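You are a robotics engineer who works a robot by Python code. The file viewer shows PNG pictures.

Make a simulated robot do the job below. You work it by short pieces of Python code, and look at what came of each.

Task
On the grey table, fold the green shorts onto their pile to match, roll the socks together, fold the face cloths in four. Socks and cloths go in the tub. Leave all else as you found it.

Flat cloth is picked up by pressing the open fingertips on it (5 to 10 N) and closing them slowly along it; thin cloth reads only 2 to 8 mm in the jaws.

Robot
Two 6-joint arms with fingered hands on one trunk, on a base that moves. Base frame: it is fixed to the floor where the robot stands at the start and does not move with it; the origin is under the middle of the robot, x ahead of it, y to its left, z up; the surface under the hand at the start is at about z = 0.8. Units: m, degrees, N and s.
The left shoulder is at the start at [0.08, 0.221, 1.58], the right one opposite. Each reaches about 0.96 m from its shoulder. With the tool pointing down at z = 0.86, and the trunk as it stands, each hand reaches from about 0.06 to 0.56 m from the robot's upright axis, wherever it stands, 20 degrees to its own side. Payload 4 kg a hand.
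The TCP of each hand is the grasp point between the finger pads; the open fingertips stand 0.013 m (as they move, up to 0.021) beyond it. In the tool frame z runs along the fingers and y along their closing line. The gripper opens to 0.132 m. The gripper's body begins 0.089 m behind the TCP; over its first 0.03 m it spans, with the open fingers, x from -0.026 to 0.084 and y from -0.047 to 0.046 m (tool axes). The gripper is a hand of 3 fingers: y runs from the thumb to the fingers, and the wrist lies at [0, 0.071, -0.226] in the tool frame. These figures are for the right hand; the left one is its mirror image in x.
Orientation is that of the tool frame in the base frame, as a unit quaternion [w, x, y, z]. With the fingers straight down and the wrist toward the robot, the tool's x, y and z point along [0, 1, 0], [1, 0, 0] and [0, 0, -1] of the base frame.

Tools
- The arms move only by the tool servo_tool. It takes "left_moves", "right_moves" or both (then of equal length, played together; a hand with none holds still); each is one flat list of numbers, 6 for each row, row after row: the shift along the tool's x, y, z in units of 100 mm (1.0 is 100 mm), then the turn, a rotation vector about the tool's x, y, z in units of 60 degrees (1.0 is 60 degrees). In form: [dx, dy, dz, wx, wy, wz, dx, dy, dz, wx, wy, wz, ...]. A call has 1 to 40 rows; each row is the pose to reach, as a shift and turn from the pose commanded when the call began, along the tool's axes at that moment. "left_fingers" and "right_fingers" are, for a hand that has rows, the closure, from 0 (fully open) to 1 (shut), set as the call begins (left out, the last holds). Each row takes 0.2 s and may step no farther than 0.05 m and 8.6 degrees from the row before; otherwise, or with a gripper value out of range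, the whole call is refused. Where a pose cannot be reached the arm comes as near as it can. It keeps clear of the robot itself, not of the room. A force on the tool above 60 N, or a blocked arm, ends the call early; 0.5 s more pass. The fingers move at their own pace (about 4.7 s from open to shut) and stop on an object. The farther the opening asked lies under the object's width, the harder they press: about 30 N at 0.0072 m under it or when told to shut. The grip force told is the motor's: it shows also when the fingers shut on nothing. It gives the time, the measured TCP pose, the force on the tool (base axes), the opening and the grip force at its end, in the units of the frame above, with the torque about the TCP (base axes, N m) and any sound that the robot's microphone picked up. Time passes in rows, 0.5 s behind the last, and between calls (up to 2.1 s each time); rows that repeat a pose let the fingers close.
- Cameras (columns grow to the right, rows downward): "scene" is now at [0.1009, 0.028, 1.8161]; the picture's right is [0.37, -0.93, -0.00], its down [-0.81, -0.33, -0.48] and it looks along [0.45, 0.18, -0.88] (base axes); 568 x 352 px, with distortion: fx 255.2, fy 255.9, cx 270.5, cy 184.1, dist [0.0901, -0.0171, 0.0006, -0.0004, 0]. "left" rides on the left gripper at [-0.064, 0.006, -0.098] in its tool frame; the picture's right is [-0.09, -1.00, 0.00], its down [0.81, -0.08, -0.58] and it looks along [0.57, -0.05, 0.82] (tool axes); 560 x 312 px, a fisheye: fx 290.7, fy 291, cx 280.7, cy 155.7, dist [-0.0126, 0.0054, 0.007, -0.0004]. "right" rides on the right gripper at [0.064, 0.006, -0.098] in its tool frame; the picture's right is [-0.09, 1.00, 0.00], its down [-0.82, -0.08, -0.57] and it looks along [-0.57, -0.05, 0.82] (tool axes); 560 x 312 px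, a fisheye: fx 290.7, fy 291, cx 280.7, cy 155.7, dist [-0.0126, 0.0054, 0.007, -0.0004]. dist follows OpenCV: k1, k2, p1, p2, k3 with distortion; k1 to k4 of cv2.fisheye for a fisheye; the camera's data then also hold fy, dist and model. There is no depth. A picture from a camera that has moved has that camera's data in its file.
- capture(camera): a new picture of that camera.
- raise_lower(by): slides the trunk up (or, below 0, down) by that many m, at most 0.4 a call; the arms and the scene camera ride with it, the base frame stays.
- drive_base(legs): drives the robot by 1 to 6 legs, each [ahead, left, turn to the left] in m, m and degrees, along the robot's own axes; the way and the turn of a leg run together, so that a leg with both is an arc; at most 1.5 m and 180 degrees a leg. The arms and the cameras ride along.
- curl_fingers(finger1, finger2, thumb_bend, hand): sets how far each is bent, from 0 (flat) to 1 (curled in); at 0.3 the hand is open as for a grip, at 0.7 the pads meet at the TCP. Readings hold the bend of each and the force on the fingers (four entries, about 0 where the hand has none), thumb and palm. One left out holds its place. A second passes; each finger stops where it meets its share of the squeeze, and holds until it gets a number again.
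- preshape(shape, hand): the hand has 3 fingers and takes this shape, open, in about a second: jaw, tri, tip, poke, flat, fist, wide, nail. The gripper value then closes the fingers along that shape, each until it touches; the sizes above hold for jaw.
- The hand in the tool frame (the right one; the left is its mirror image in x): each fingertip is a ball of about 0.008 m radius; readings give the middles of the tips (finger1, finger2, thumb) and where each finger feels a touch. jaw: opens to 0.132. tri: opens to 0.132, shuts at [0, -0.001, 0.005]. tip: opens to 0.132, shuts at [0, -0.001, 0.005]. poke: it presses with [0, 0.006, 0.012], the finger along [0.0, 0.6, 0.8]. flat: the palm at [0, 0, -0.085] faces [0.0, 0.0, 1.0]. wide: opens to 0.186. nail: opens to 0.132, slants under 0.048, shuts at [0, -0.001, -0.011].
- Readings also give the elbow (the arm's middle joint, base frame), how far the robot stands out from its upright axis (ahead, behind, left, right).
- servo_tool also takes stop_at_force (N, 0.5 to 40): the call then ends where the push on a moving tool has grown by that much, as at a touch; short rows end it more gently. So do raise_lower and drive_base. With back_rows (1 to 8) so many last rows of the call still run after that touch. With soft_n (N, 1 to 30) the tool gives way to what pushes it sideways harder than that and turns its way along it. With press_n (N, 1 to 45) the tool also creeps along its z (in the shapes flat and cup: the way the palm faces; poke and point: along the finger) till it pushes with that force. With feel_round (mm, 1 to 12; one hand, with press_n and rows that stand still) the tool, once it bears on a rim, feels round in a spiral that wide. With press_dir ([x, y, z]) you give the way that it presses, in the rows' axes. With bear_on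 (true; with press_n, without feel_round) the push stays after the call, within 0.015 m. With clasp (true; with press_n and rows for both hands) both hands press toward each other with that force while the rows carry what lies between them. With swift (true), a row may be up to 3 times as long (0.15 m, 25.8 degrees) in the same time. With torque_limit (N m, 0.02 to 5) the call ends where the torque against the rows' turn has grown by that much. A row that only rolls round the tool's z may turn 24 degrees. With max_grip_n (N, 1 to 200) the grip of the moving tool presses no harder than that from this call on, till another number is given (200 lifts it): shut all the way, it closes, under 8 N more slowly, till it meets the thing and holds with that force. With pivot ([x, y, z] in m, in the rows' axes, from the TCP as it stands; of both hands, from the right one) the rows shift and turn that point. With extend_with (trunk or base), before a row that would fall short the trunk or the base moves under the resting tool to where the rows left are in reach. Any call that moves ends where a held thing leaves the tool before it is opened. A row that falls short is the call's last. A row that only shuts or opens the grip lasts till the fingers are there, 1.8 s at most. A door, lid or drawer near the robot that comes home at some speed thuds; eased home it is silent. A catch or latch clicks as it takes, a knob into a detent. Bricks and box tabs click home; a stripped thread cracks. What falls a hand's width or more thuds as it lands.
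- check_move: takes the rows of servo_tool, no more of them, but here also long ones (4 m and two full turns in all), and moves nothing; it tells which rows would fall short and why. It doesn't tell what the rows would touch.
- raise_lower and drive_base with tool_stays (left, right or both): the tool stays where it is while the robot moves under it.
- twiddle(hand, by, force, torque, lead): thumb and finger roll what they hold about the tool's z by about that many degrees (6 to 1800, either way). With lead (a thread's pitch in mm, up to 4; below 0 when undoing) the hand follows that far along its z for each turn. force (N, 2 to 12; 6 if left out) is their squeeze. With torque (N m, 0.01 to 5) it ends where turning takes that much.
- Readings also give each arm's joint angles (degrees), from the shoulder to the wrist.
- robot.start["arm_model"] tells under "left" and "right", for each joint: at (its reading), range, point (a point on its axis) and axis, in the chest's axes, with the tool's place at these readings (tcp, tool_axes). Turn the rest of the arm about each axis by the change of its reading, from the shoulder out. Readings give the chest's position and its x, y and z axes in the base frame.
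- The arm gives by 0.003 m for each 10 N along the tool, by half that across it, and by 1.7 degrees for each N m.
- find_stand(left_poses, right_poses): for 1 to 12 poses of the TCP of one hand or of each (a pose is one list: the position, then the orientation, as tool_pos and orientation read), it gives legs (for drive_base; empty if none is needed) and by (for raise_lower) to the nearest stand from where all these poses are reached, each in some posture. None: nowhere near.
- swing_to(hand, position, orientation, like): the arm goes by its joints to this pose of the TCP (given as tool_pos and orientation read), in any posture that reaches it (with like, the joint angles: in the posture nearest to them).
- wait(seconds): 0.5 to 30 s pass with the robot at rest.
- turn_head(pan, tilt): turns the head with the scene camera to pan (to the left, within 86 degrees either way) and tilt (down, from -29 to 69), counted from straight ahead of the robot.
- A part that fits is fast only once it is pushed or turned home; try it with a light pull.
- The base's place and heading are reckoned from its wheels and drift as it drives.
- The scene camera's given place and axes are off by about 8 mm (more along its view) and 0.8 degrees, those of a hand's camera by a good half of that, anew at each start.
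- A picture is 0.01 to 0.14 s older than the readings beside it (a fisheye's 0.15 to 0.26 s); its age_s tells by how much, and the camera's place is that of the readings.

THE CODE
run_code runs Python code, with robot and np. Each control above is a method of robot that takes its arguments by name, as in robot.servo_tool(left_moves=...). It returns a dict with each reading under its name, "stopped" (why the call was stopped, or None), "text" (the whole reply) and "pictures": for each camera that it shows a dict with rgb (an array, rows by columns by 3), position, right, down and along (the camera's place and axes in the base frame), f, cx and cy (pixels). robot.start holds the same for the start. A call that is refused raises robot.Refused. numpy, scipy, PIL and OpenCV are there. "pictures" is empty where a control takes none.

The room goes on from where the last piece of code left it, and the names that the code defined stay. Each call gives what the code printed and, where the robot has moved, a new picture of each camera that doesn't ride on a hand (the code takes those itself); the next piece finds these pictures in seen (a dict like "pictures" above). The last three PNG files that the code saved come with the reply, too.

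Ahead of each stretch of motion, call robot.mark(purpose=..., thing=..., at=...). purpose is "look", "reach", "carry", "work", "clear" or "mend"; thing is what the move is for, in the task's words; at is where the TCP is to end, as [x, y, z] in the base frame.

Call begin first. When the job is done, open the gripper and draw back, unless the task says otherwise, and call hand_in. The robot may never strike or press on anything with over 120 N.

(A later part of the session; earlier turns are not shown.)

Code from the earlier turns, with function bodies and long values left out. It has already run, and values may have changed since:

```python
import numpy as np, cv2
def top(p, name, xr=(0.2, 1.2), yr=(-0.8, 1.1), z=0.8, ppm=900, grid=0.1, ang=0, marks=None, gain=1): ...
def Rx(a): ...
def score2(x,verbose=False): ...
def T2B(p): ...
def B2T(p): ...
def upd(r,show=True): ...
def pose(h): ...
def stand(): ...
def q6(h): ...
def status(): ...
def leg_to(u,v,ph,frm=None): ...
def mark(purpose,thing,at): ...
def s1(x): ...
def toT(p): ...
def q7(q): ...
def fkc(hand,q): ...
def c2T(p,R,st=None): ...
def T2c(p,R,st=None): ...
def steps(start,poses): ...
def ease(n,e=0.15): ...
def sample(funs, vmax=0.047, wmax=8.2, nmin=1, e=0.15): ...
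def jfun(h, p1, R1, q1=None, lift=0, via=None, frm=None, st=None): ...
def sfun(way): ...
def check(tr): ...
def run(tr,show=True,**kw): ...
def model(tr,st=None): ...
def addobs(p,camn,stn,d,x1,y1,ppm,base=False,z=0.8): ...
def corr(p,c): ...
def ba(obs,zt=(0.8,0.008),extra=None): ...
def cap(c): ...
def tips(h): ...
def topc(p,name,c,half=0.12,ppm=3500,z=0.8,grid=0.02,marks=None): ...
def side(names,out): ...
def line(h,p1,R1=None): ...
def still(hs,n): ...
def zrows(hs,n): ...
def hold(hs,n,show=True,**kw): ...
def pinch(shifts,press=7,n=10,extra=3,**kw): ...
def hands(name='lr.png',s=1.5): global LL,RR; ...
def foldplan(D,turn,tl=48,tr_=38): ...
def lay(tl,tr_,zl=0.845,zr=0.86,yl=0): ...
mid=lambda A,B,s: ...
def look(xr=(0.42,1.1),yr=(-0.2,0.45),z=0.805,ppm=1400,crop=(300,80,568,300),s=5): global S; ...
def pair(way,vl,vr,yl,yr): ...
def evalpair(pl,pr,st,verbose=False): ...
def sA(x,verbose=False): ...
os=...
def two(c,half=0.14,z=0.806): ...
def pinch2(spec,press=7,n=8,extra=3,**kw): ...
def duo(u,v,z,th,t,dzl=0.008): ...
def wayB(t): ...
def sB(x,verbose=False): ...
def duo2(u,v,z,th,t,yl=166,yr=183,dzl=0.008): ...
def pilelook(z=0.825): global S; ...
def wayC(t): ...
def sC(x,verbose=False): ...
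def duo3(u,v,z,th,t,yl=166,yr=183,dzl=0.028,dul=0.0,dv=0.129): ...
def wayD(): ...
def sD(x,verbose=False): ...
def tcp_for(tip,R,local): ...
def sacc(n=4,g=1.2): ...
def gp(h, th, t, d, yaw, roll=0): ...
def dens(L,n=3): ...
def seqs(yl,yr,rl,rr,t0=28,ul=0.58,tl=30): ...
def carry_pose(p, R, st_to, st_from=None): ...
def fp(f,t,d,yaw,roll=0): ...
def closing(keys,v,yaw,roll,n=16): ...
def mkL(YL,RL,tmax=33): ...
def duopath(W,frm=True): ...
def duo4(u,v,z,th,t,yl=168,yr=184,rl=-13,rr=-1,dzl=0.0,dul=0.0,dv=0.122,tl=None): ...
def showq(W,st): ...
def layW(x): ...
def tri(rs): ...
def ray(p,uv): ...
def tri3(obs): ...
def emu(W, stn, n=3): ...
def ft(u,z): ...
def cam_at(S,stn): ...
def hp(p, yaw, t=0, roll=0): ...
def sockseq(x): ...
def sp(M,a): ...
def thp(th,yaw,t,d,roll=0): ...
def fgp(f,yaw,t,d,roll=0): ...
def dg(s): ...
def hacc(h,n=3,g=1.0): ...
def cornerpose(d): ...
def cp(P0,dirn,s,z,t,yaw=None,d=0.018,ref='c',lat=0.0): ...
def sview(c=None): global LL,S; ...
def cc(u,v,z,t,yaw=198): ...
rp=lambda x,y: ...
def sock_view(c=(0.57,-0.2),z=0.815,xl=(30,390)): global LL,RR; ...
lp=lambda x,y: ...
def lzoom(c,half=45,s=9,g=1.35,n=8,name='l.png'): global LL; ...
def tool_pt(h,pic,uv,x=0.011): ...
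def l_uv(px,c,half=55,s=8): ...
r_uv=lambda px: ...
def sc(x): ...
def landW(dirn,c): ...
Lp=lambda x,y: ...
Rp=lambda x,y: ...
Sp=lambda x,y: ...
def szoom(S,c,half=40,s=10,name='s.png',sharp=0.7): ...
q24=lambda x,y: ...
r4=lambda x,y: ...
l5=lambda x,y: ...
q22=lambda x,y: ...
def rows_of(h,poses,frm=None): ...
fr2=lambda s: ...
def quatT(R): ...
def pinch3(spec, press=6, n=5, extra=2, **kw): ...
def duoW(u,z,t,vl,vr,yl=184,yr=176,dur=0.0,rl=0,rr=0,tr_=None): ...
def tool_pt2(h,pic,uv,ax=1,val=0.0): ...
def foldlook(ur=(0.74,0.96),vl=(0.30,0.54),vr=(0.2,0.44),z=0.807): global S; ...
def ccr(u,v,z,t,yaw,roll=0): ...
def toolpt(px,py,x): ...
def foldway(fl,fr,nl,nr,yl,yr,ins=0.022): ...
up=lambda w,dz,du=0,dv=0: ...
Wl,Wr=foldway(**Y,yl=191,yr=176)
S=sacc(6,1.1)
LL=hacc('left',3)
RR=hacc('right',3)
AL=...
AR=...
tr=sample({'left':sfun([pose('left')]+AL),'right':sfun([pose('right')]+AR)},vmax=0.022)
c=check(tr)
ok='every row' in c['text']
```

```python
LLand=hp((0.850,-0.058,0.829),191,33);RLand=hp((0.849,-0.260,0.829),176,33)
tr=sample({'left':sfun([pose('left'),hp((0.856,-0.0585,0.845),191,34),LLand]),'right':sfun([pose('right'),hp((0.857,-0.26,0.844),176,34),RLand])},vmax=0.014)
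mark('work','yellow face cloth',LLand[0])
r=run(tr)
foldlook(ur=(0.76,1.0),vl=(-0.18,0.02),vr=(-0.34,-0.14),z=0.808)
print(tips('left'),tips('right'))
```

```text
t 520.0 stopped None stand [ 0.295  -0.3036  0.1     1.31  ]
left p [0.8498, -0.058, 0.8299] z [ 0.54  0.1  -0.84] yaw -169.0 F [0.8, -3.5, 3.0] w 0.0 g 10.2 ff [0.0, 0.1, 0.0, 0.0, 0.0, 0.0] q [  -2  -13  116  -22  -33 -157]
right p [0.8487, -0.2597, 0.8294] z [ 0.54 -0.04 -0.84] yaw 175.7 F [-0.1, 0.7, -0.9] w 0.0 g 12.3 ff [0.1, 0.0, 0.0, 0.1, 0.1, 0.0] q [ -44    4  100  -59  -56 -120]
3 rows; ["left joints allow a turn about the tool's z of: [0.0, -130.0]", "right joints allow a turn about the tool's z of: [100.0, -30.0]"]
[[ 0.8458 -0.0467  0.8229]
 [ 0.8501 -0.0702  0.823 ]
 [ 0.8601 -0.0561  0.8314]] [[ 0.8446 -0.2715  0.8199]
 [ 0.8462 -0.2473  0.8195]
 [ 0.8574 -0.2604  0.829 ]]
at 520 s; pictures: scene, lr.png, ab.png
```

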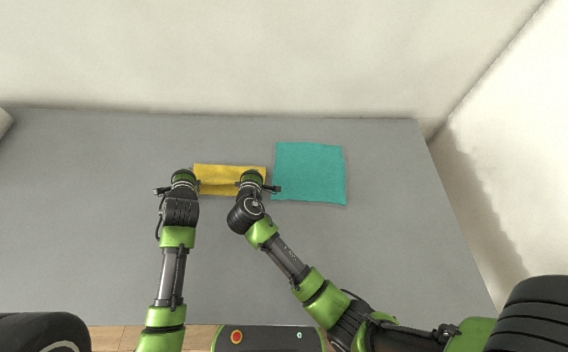

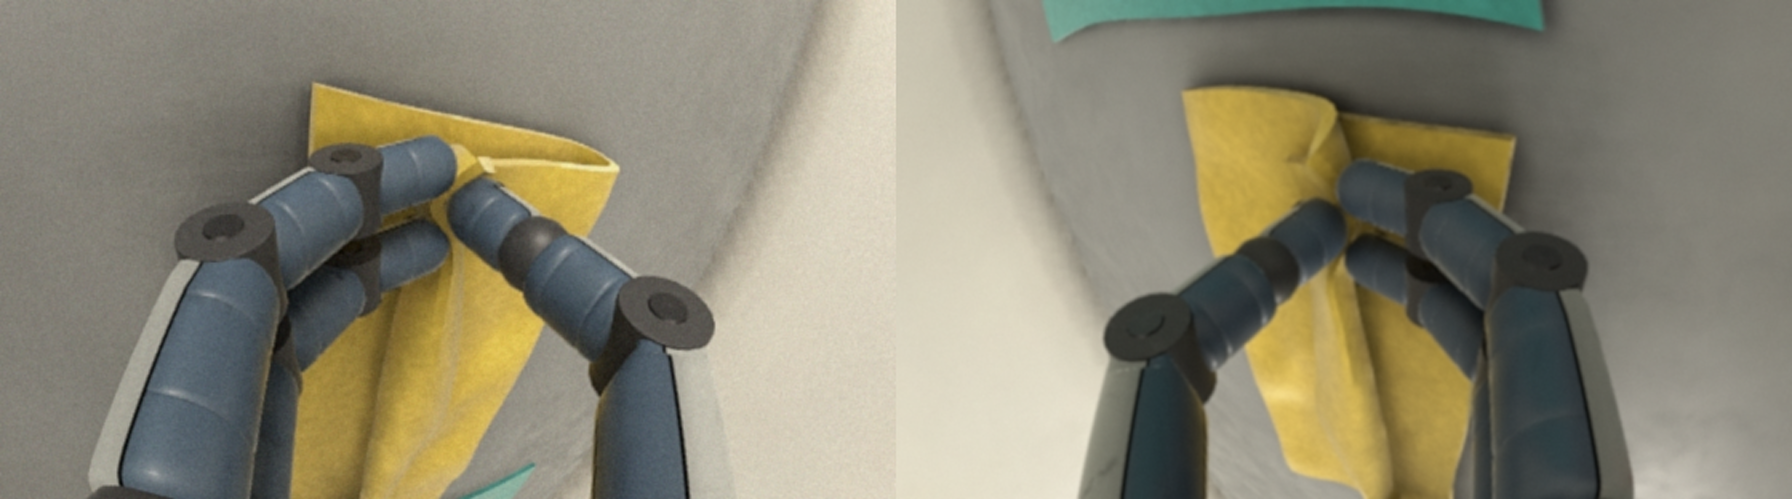

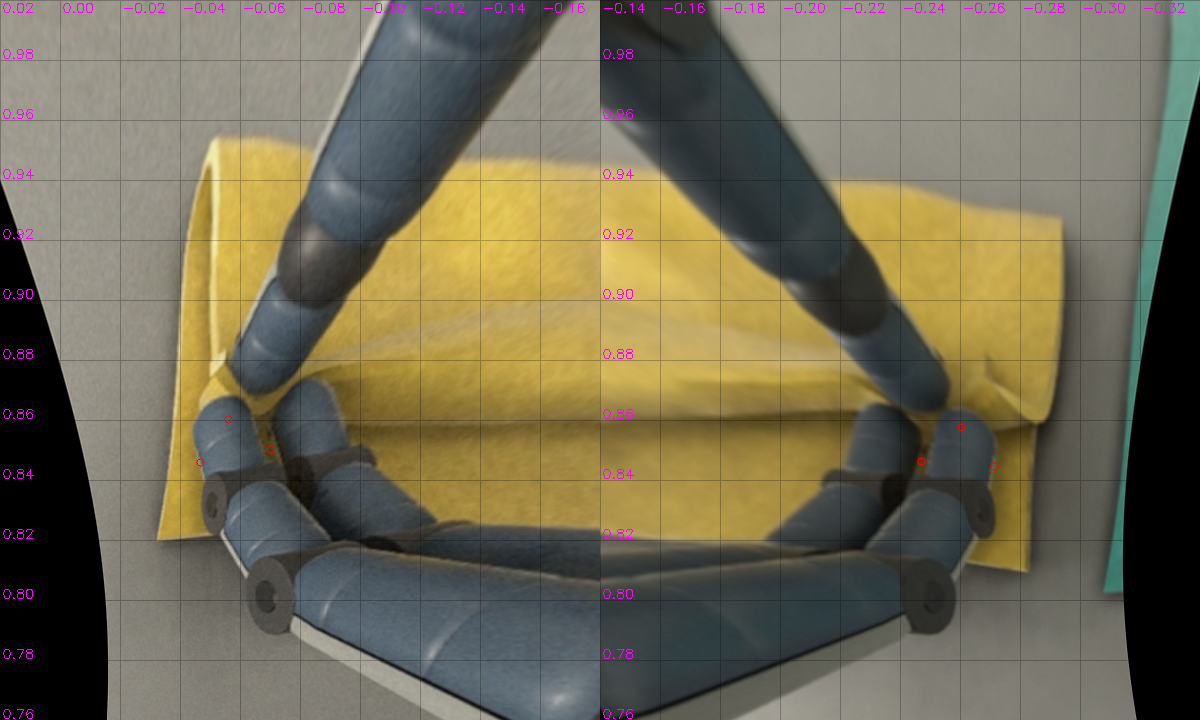

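```python
tr=sample({'left':line('left',*hp((0.847,-0.057,0.829),191,33)),'right':line('right',*hp((0.857,-0.258,0.829),176,33))},vmax=0.006)
r=run(tr,show=False)
def relrows(h,yaw,ts=(29,25,20,16,12),d0=0.019,dd=0.0056,dmax=0.043,dz=0.001):
    th=tips(h)[2];return [thp(th+np.array([0,0,dz*i]),yaw,t,min(dmax,d0+dd*(i+0.5))) for i,t in enumerate(ts)]
a=relrows('left',191);b=relrows('right',176)
t2=sample({'left':sfun([a[-1],hp(a[-1][0]+np.array([-0.008,0,0.03]),191,10),hp((0.86,-0.10,0.915),190,5)]),'right':sfun([b[-1],hp(b[-1][0]+np.array([-0.008,0,0.03]),176,10),hp((0.87,-0.34,0.915),172,5)])},vmax=0.03)
tr={'left':a+t2['left'],'right':b+t2['right']}
model(tr);c=check(tr);ok='every row' in c['text'];print(ok)
if ok:
    mark('clear','yellow face cloth',(0.86,-0.10,0.915))
    r=run(tr,left_fingers=0.77,right_fingers=0.77)
    foldlook(ur=(0.76,1.0),vl=(-0.32,0.0),vr=(-0.34,-0.10),z=0.808)
    S=sacc(6,1.1)
```

```text
2 rows; ["left joints allow a turn about the tool's z of: [0.0, -130.0]", "right joints allow a turn about the tool's z of: [100.0, -30.0]"]
left 10 margin 1.3 (array([  -5.,  -11.,  116.,  -18.,  -85., -171.]), array([   1.,   11.,  121.,   -8.,  -39., -161.])) zmin 0.828
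right 10 margin 19.0 (array([ -42.,    6.,   98.,  -53.,  -86., -153.]), array([ -26.,   18.,  107.,  -23.,  -57., -124.])) zmin 0.827
armdist 0.047
check: every row is in reach
left fingertips at the last pose, as now bent (base frame): [[0.855, 0.083, 0.909], [0.864, 0.061, 0.909], [0.873, 0.078, 0.91]]
right fingertips at the last pose, as now bent (base frame): [[0.914, -0.172, 0.908], [0.913, -0.148, 0.908], [0.928, -0.159, 0.911]]
True
t 523.4 stopped None stand [ 0.2951 -0.3036  0.1     1.31  ]
left p [0.8609, -0.1006, 0.9148] z [ 0.08  0.02 -1.  ] yaw -169.7 F [0.6, -0.7, 0.9] w 0.0315 g 0.1 ff [0.0, 0.0, 0.0, 0.0, 0.0, 0.1] q [  -5   11  118  -11  -85 -168]
right p [0.8704, -0.3396, 0.9147] z [ 0.09 -0.01 -1.  ] yaw 172.4 F [-0.1, 0.0, 0.5] w 0.0309 g 0.2 ff [0.0, 0.1, 0.1, 0.1, 0.0, 0.1] q [ -26   18  108  -23  -86 -153]
10 rows; ["left joints allow a turn about the tool's z of: [0.0, -70.0]", "right joints allow a turn about the tool's z of: [60.0, -20.0]"]
at 523 s; pictures: scene, lr.png, ab.png
```

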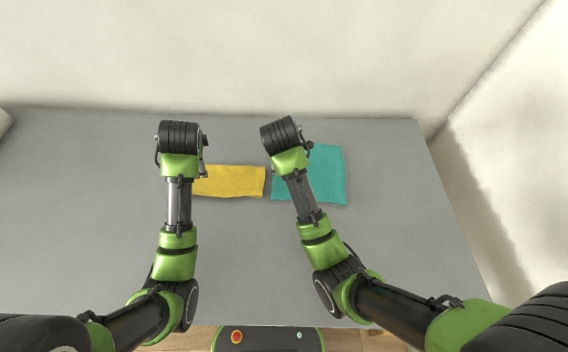

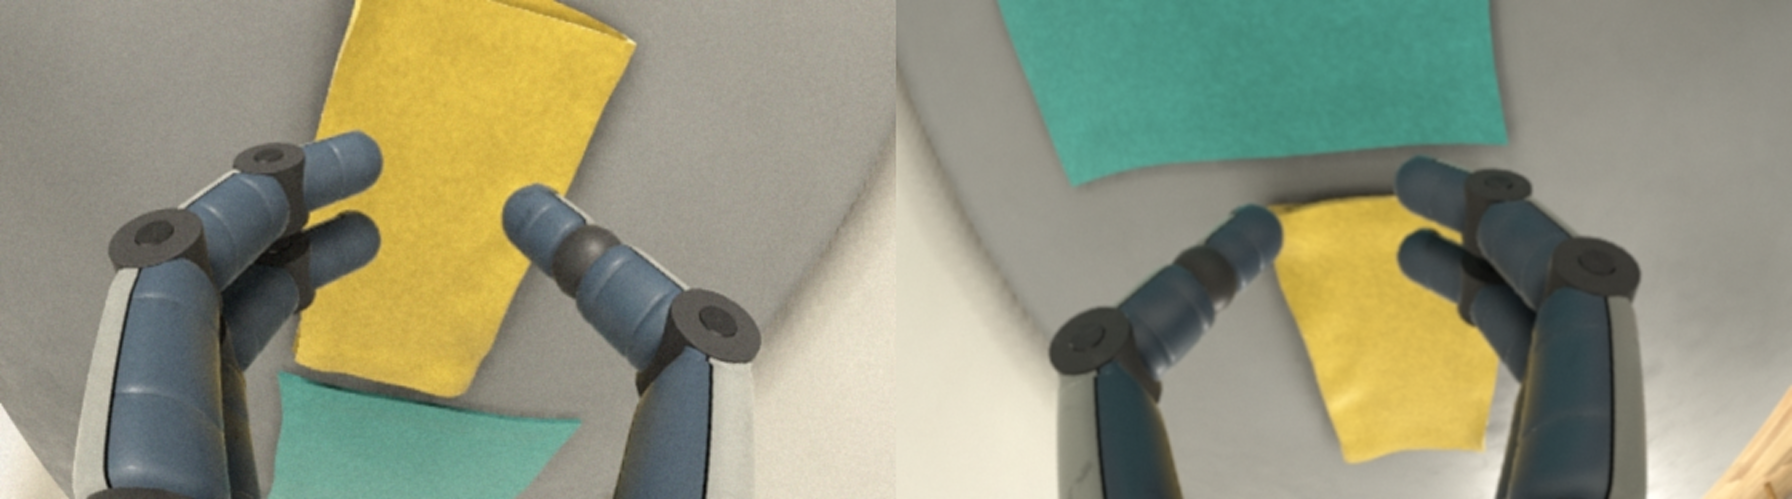

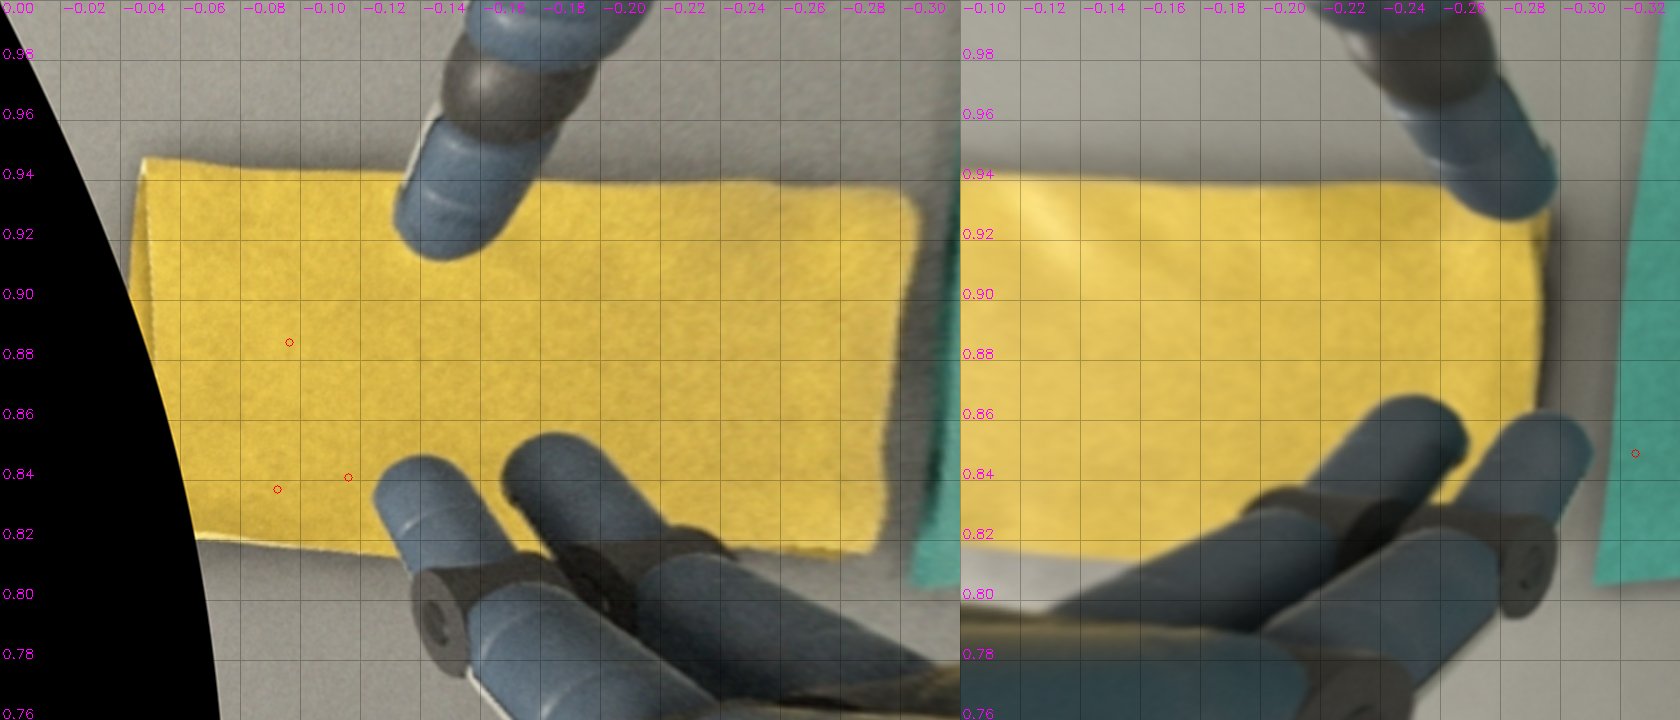

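```python
gL=hp((1.0275,-0.352,0.8160),179,0);gR=hp((1.009,-0.554,0.8160),166,0)
fl_=sfun([pose('left'),hp((0.96,-0.27,0.90),184,2),up(gL,0.022)])
fr_=sfun([pose('right'),hp((0.95,-0.49,0.90),168,2),up(gR,0.022)])
tr=sample({'left':fl_,'right':fr_},vmax=0.042);model(tr)
c=check(tr);ok='every row' in c['text'];print(ok)
if ok:
    mark('reach','teal face cloth',gL[0])
    r=run(tr)
    foldlook(ur=(0.94,1.10),vl=(-0.44,-0.28),vr=(-0.62,-0.46),z=0.804)
    print(tips('left'),tips('right'))
    S=sacc(6,1.1)
    top(S,'t.png',xr=(0.76,1.10),yr=(-0.62,-0.0),z=0.804,ppm=2200,grid=0.02)
```

```text
left 9 margin 5.2 (array([ -25.,   14.,   46.,  -18.,  -85., -167.]), array([  -7.,   47.,  114.,  -12.,  -57., -152.])) zmin 0.838
right 9 margin 5.2 (array([ -23.,   19.,   73.,  -21.,  -85., -167.]), array([   1.,   32.,  107.,   -9.,  -66., -155.])) zmin 0.838
armdist 0.077
check: every row is in reach
left fingertips at the last pose, as now bent (base frame): [[1.053, -0.132, 0.834], [1.057, -0.155, 0.834], [1.102, -0.135, 0.835]]
right fingertips at the last pose, as now bent (base frame): [[1.075, -0.353, 0.833], [1.076, -0.329, 0.833], [1.124, -0.343, 0.834]]
True
t 526.5 stopped None stand [ 0.295  -0.3036  0.1     1.31  ]
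left p [1.0281, -0.351, 0.8391] z [ 0. -0. -1.] yaw 179.1 F [1.3, -1.4, 0.4] w 0.0315 g 0.1 ff [0.0, 0.1, 0.0, 0.0, 0.0, 0.1] q [ -25   45   50  -18  -59 -152]
right p [1.0094, -0.5543, 0.8379] z [ 0. -0. -1.] yaw 165.7 F [0.0, 0.1, 0.7] w 0.0309 g 0.0 ff [0.0, 0.1, 0.1, 0.1, 0.0, 0.0] q [   1   30   76   -9  -67 -166]
9 rows; ["left joints allow a turn about the tool's z of: [10.0, -40.0]", "right joints allow a turn about the tool's z of: [110.0, 0.0]"]
[[ 1.0054 -0.3385  0.834 ]
 [ 1.0048 -0.3623  0.8342]
 [ 1.0532 -0.3518  0.8349]] [[ 0.984  -0.5604  0.8326]
 [ 0.9891 -0.5371  0.8328]
 [ 1.0336 -0.5606  0.8344]]
at 527 s; pictures: scene, lr.png, ab.png, t.png
```

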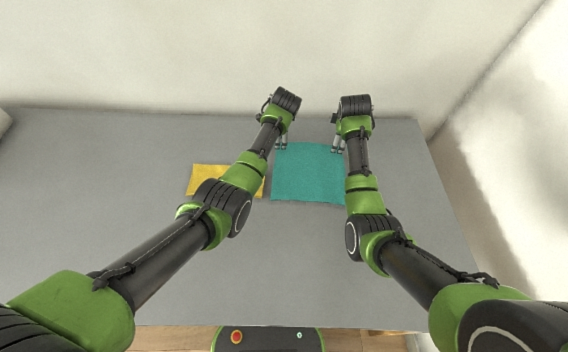

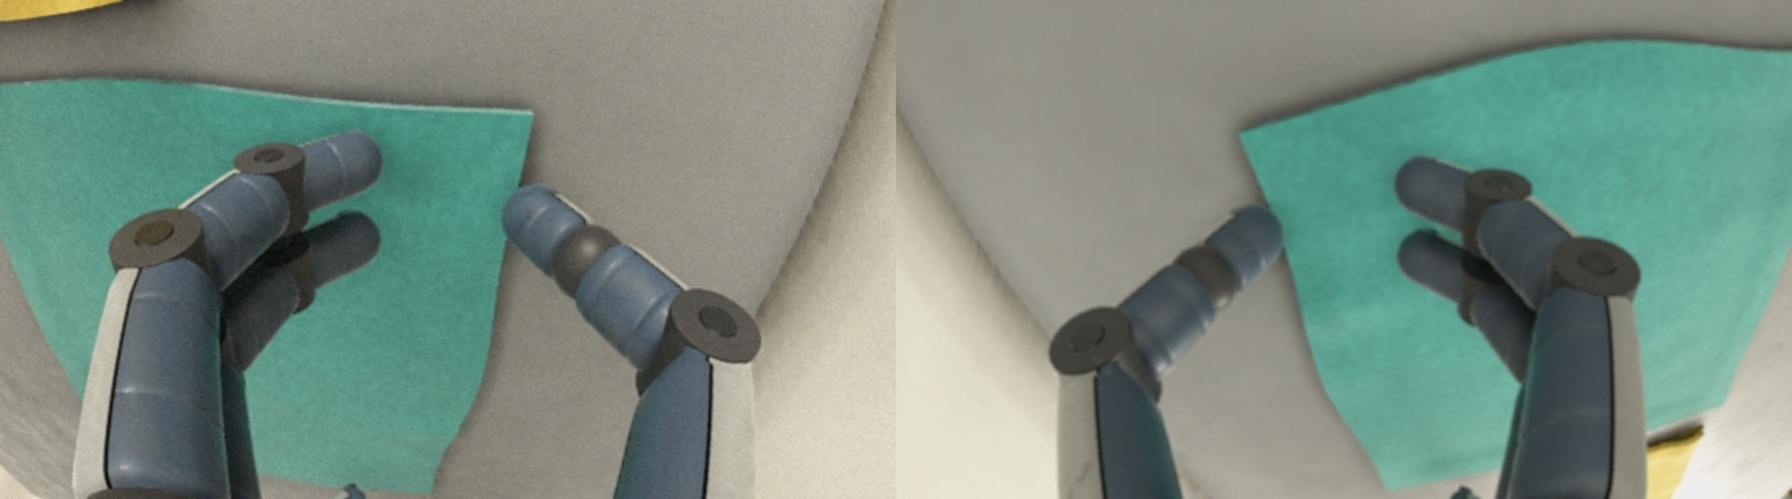

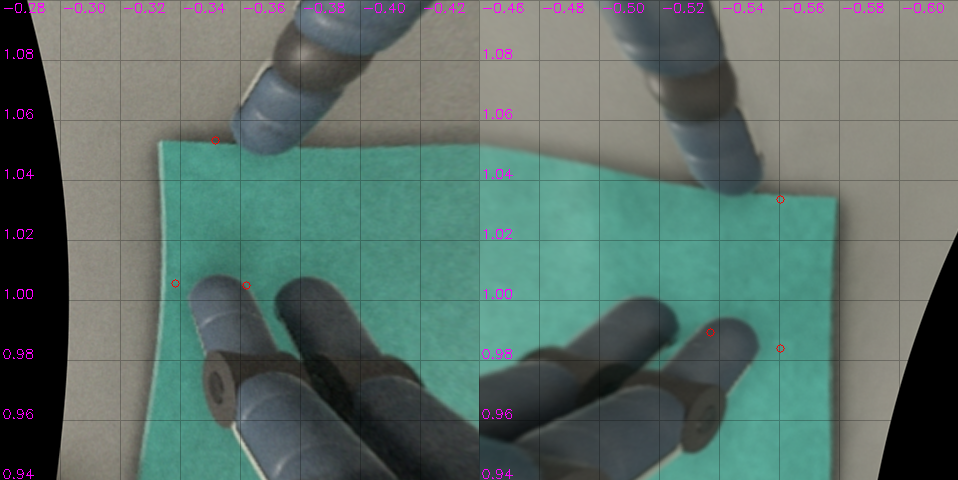

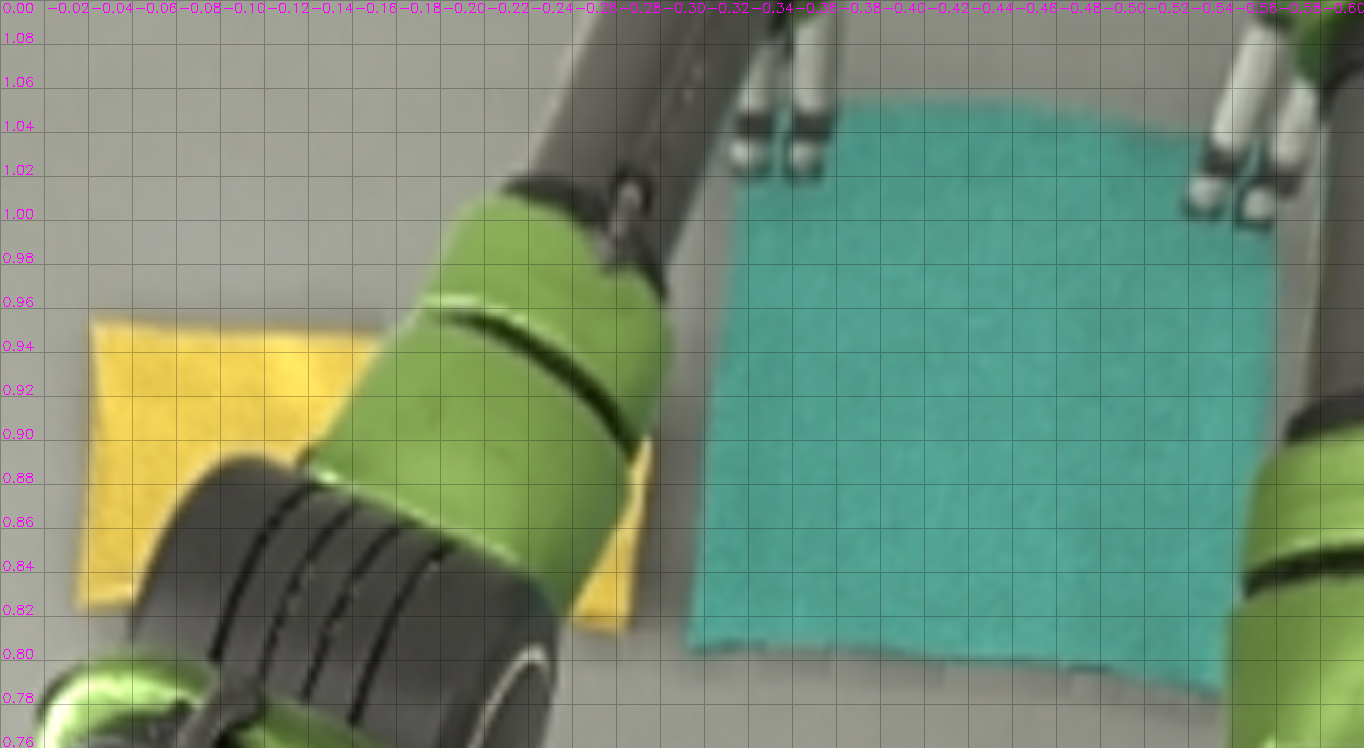

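```python
gL=hp((1.0252,-0.355,0.8160),179,0);gR=hp((1.0085,-0.556,0.8160),166,0)
tr=sample({'left':line('left',*gL),'right':line('right',*gR)},vmax=0.012)
mark('reach','teal face cloth',gL[0])
r=run(tr,show=False)
print(tips('left'),tips('right'))
mark('work','teal face cloth',gL[0])
r=pinch3({'left':(0.008,0.0008),'right':(0.008,0.0008)},press=7,n=6,extra=1,max_grip_n=12)
print(tips('left'),tips('right'))
hands('p.png',s=1.6)
tr=sample({'left':sfun([pose('left'),hp((1.014,-0.355,0.835),179,2),hp((0.998,-0.354,0.862),179,10)]),'right':sfun([pose('right'),hp((0.998,-0.554,0.835),166,2),hp((0.982,-0.552,0.862),166,10)])},vmax=0.016)
mark('work','teal face cloth',(0.85,-0.335,0.829))
r=run(tr)
hands(s=1.6)
S=sacc(6,1.1)
top(S,'t.png',xr=(0.76,1.10),yr=(-0.62,-0.26),z=0.804,ppm=2200,grid=0.02)
```

```text
2 rows; ["left joints allow a turn about the tool's z of: [10.0, -30.0]", "right joints allow a turn about the tool's z of: [100.0, 0.0]"]
[[ 1.0022 -0.3425  0.8118]
 [ 1.0016 -0.3663  0.812 ]
 [ 1.05   -0.3558  0.8127]] [[ 0.9828 -0.5619  0.8122]
 [ 0.9877 -0.5386  0.8124]
 [ 1.0318 -0.5614  0.8128]]
t 529.5 stopped None stand [ 0.295  -0.3036  0.1     1.3101]
left p [1.0167, -0.3558, 0.816] z [ 0.01 -0.   -1.  ] yaw 179.1 F [-1.0, -1.3, 8.9] w 0.0 g 8.6 ff [0.0, 0.1, 0.1, 0.0, 0.0, 0.1] q [ -26   44   48  -18  -56 -150]
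right p [1.0003, -0.5534, 0.8177] z [ 0. -0. -1.] yaw 166.2 F [-0.9, 0.6, 6.6] w 0.0 g 12.0 ff [0.1, 0.0, 0.0, 0.0, 0.0, 0.0] q [   1   29   75   -9  -64 -166]
[[ 1.0093 -0.3437  0.811 ]
 [ 1.0119 -0.3675  0.8105]
 [ 1.0297 -0.3561  0.811 ]] [[ 0.9897 -0.5635  0.8118]
 [ 0.9974 -0.5398  0.8111]
 [ 1.012  -0.5565  0.8133]]
t 530.9 stopped None stand [ 0.2951 -0.3036  0.1     1.31  ]
left p [0.998, -0.3536, 0.8583] z [ 0.17 -0.   -0.99] yaw 179.0 F [0.7, -2.6, 0.4] w 0.0006 g 11.9 ff [0.0, 0.1, 0.1, 0.0, 0.0, 0.0] q [ -28   34   72  -23  -60 -150]
right p [0.9819, -0.5522, 0.8579] z [ 0.16 -0.04 -0.99] yaw 165.8 F [0.1, 1.2, -0.3] w 0.0 g 11.7 ff [0.2, 0.0, 0.0, 0.0, 0.1, 0.0] q [   0   21   92  -12  -64 -165]
4 rows; ["left joints allow a turn about the tool's z of: [10.0, -100.0]", "right joints allow a turn about the tool's z of: [100.0, 0.0]"]
at 531 s; pictures: scene, p.png, lr.png, t.png
```

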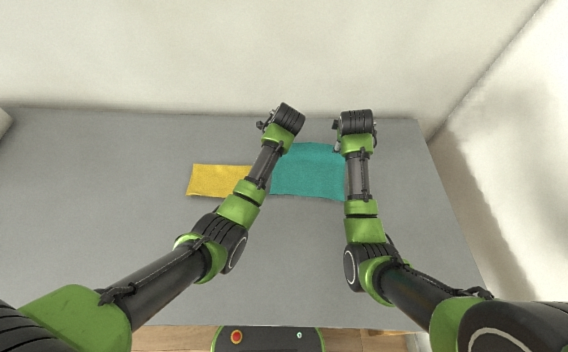

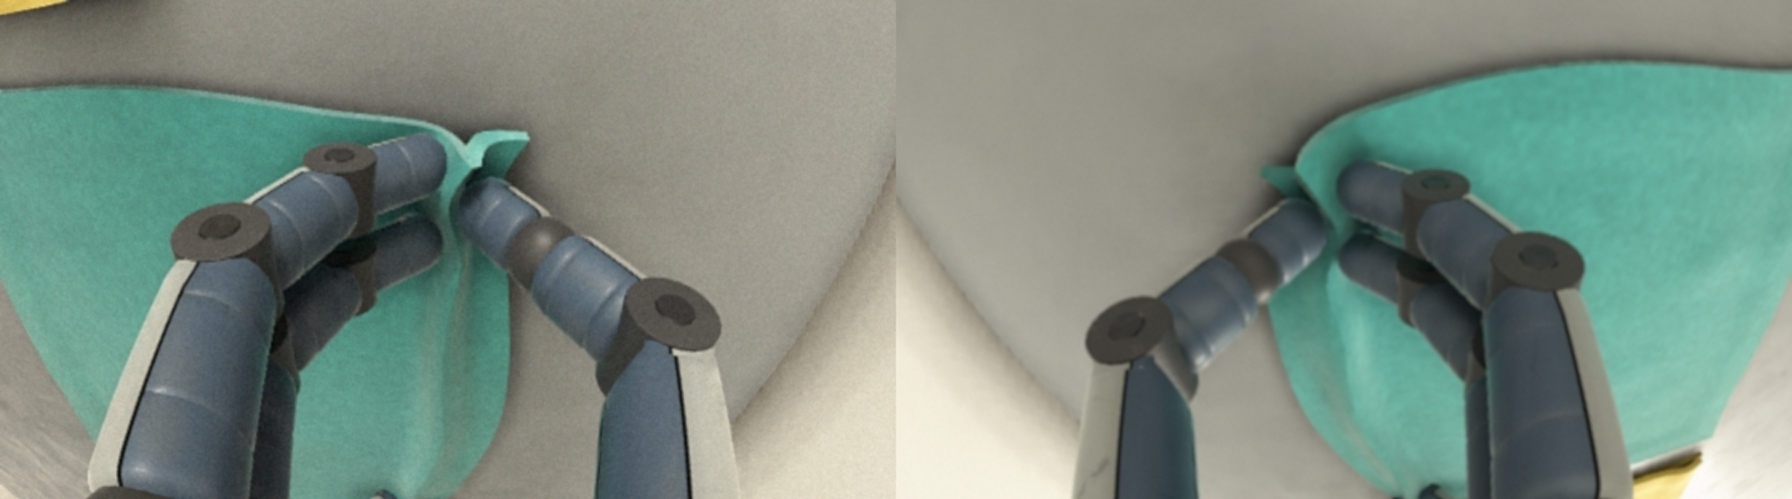

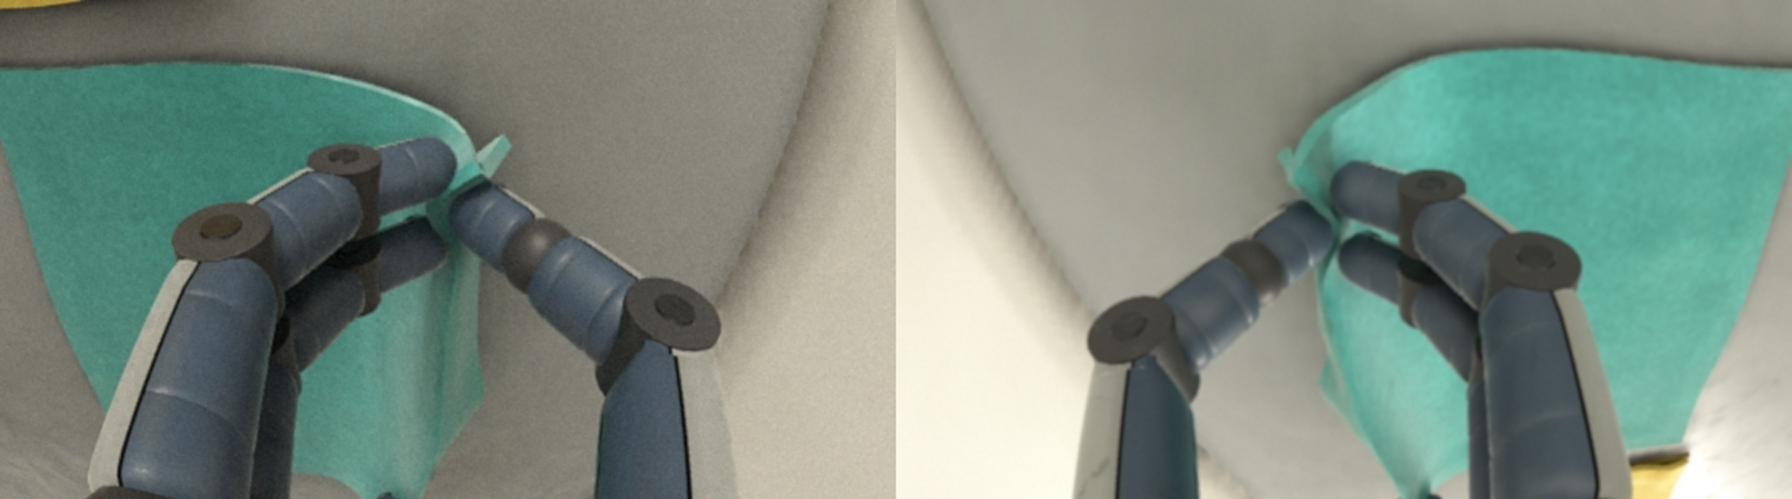

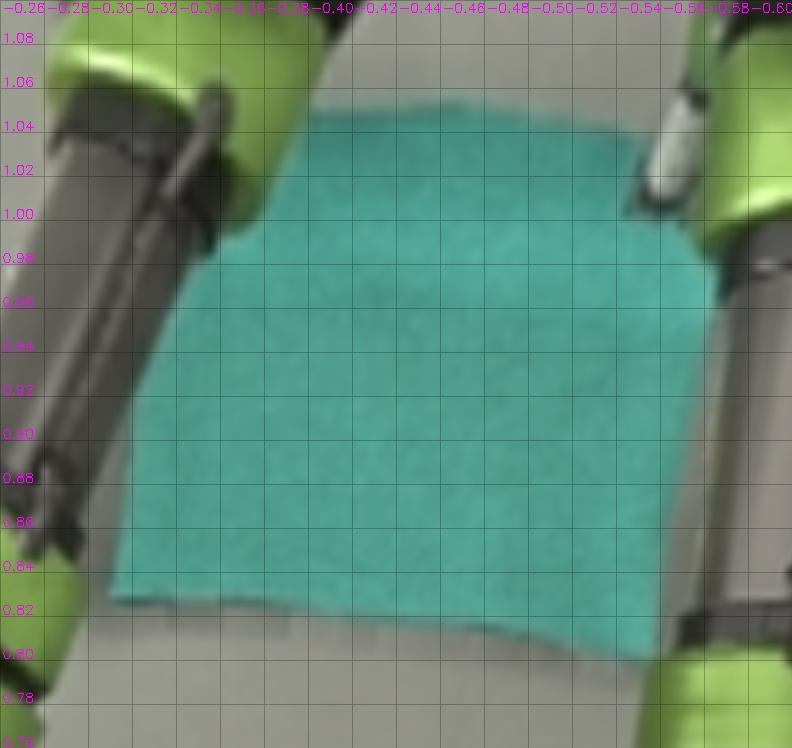

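```python
AL=[hp((0.972,-0.350,0.892),179,24),hp((0.938,-0.346,0.899),179,34),hp((0.909,-0.342,0.883),179,36),hp((0.890,-0.339,0.855),179,35)]
AR=[hp((0.951,-0.549,0.893),166,24),hp((0.914,-0.546,0.900),166,34),hp((0.883,-0.542,0.884),166,36),hp((0.863,-0.539,0.855),166,35)]
tr=sample({'left':sfun([pose('left')]+AL),'right':sfun([pose('right')]+AR)},vmax=0.022)
model(tr);c=check(tr);ok='every row' in c['text'];print(ok)
if ok:
    mark('work','teal face cloth',(0.873,-0.337,0.829))
    r=run(tr)
    foldlook(ur=(0.76,1.0),vl=(-0.48,-0.28),vr=(-0.62,-0.42),z=0.804)
```

```text
left 8 margin 22.4 (array([ -37.,    6.,   75.,  -51.,  -59., -150.]), array([ -28.,   32.,  100.,  -25.,  -47., -130.])) zmin 0.855
right 8 margin 7.0 (array([  -6.,  -10.,   95.,  -32.,  -62., -165.]), array([  -0.,   19.,  118.,  -13.,  -38., -148.])) zmin 0.855
armdist 0.049
check: every row is in reach
left fingertips at the last pose, as now bent (base frame): [[0.937, -0.143, 0.848], [0.941, -0.166, 0.848], [0.951, -0.152, 0.858]]
right fingertips at the last pose, as now bent (base frame): [[0.95, -0.369, 0.847], [0.952, -0.345, 0.846], [0.964, -0.357, 0.858]]
True
t 533.0 stopped None stand [ 0.2951 -0.3036  0.1     1.31  ]
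left p [0.8902, -0.3386, 0.8559] z [ 0.57 -0.01 -0.82] yaw 179.0 F [1.3, -4.8, 1.3] w 0.0008 g 11.8 ff [0.1, 0.0, 0.1, 0.0, 0.0, 0.1] q [ -38    5  101  -51  -47 -130]
right p [0.8632, -0.538, 0.8563] z [ 0.56 -0.14 -0.81] yaw 166.5 F [0.2, 1.9, -0.5] w 0.0 g 12.0 ff [0.0, 0.0, 0.1, 0.0, 0.0, 0.1] q [  -6  -11  118  -33  -38 -147]
8 rows; ["left joints allow a turn about the tool's z of: [20.0, -110.0]", "right joints allow a turn about the tool's z of: [120.0, -10.0]"]
at 533 s; pictures: scene, lr.png, ab.png
```

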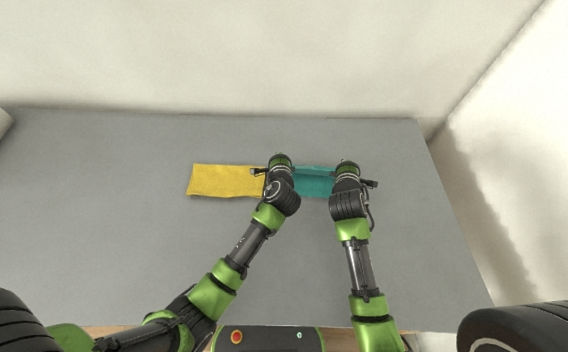

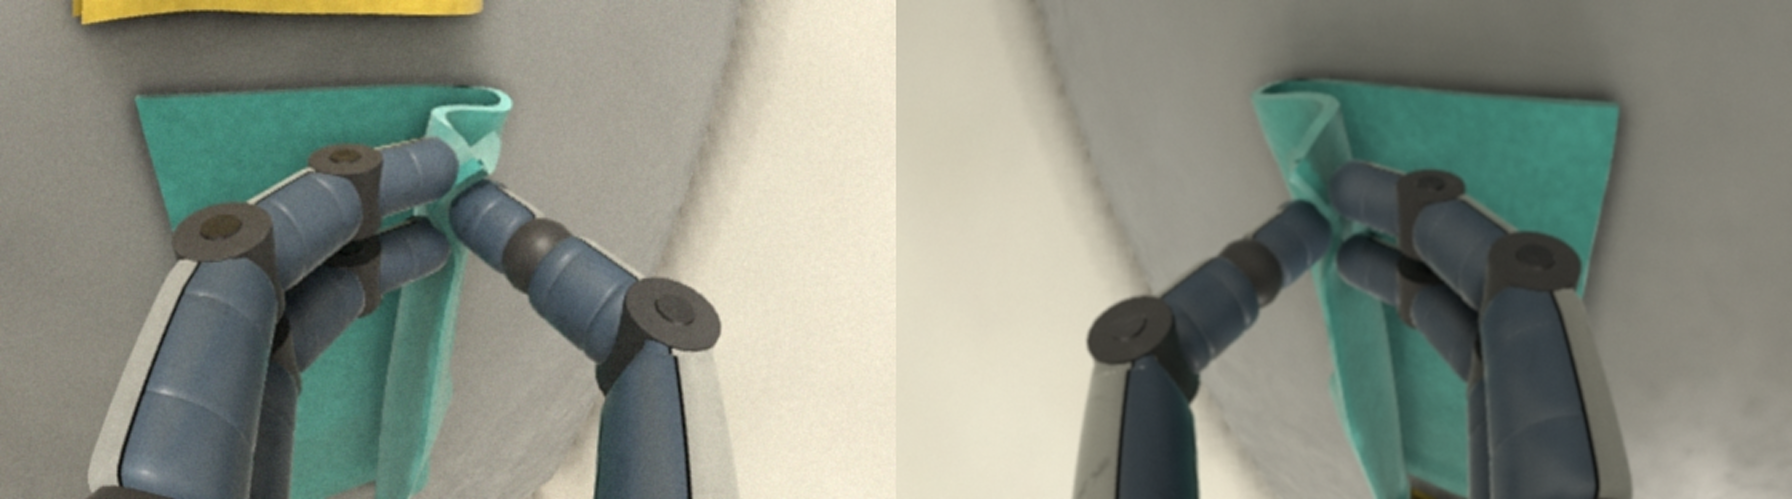

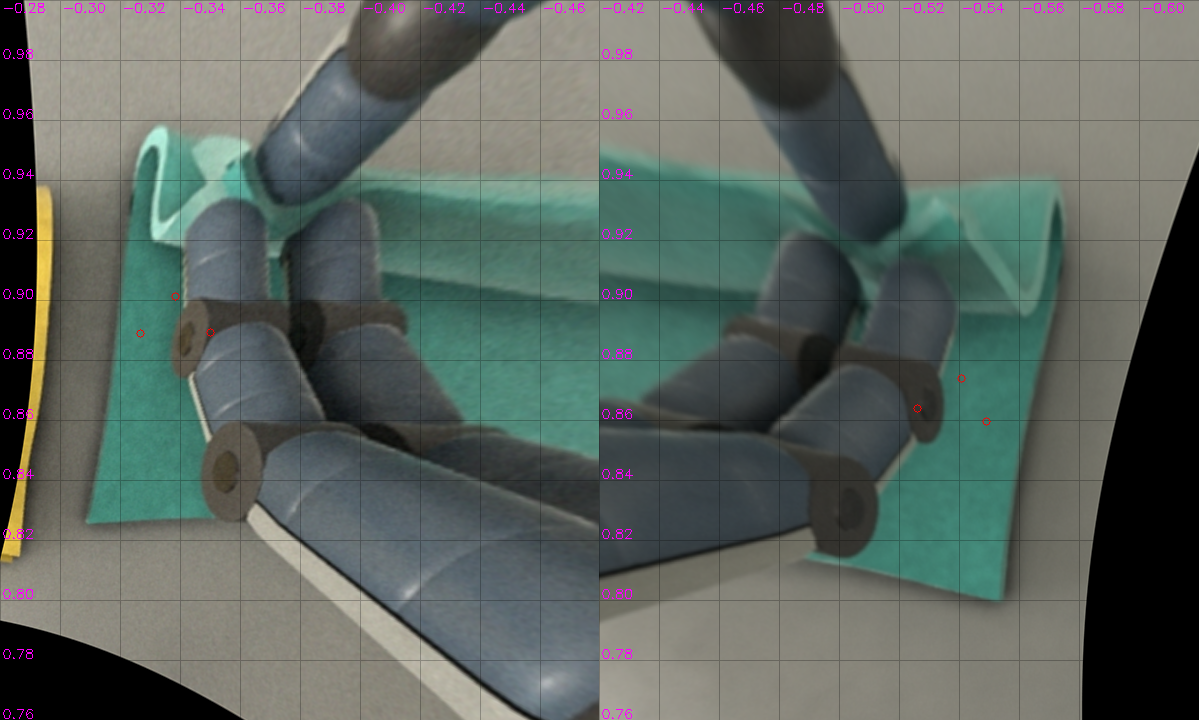

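```python
LLand=hp((0.879,-0.337,0.829),179,33);RLand=hp((0.843,-0.537,0.829),166,33)
tr=sample({'left':sfun([pose('left'),hp((0.883,-0.338,0.843),179,34),LLand]),'right':sfun([pose('right'),hp((0.851,-0.5375,0.843),166,34),RLand])},vmax=0.014)
mark('work','teal face cloth',LLand[0])
r=run(tr)
foldlook(ur=(0.76,1.0),vl=(-0.48,-0.28),vr=(-0.62,-0.42),z=0.808)
S=sacc(6,1.1)
top(S,'t.png',xr=(0.76,1.0),yr=(-0.62,-0.0),z=0.806,ppm=2200,grid=0.02)
```

```text
t 534.1 stopped None stand [ 0.295  -0.3036  0.1     1.31  ]
left p [0.8787, -0.3372, 0.8296] z [ 0.55 -0.01 -0.84] yaw 178.5 F [0.5, -5.5, 2.2] w 0.0008 g 11.8 ff [0.1, 0.0, 0.0, 0.0, 0.1, 0.0] q [ -38    4   99  -51  -47 -128]
right p [0.8426, -0.5368, 0.829] z [ 0.53 -0.13 -0.84] yaw 165.9 F [0.4, 2.8, -0.9] w 0.0 g 11.5 ff [0.0, 0.0, 0.0, 0.0, 0.2, 0.1] q [  -6  -13  117  -34  -37 -145]
3 rows; ["left joints allow a turn about the tool's z of: [20.0, -120.0]", "right joints allow a turn about the tool's z of: [120.0, -10.0]"]
at 534 s; pictures: scene, lr.png, ab.png, t.png
```

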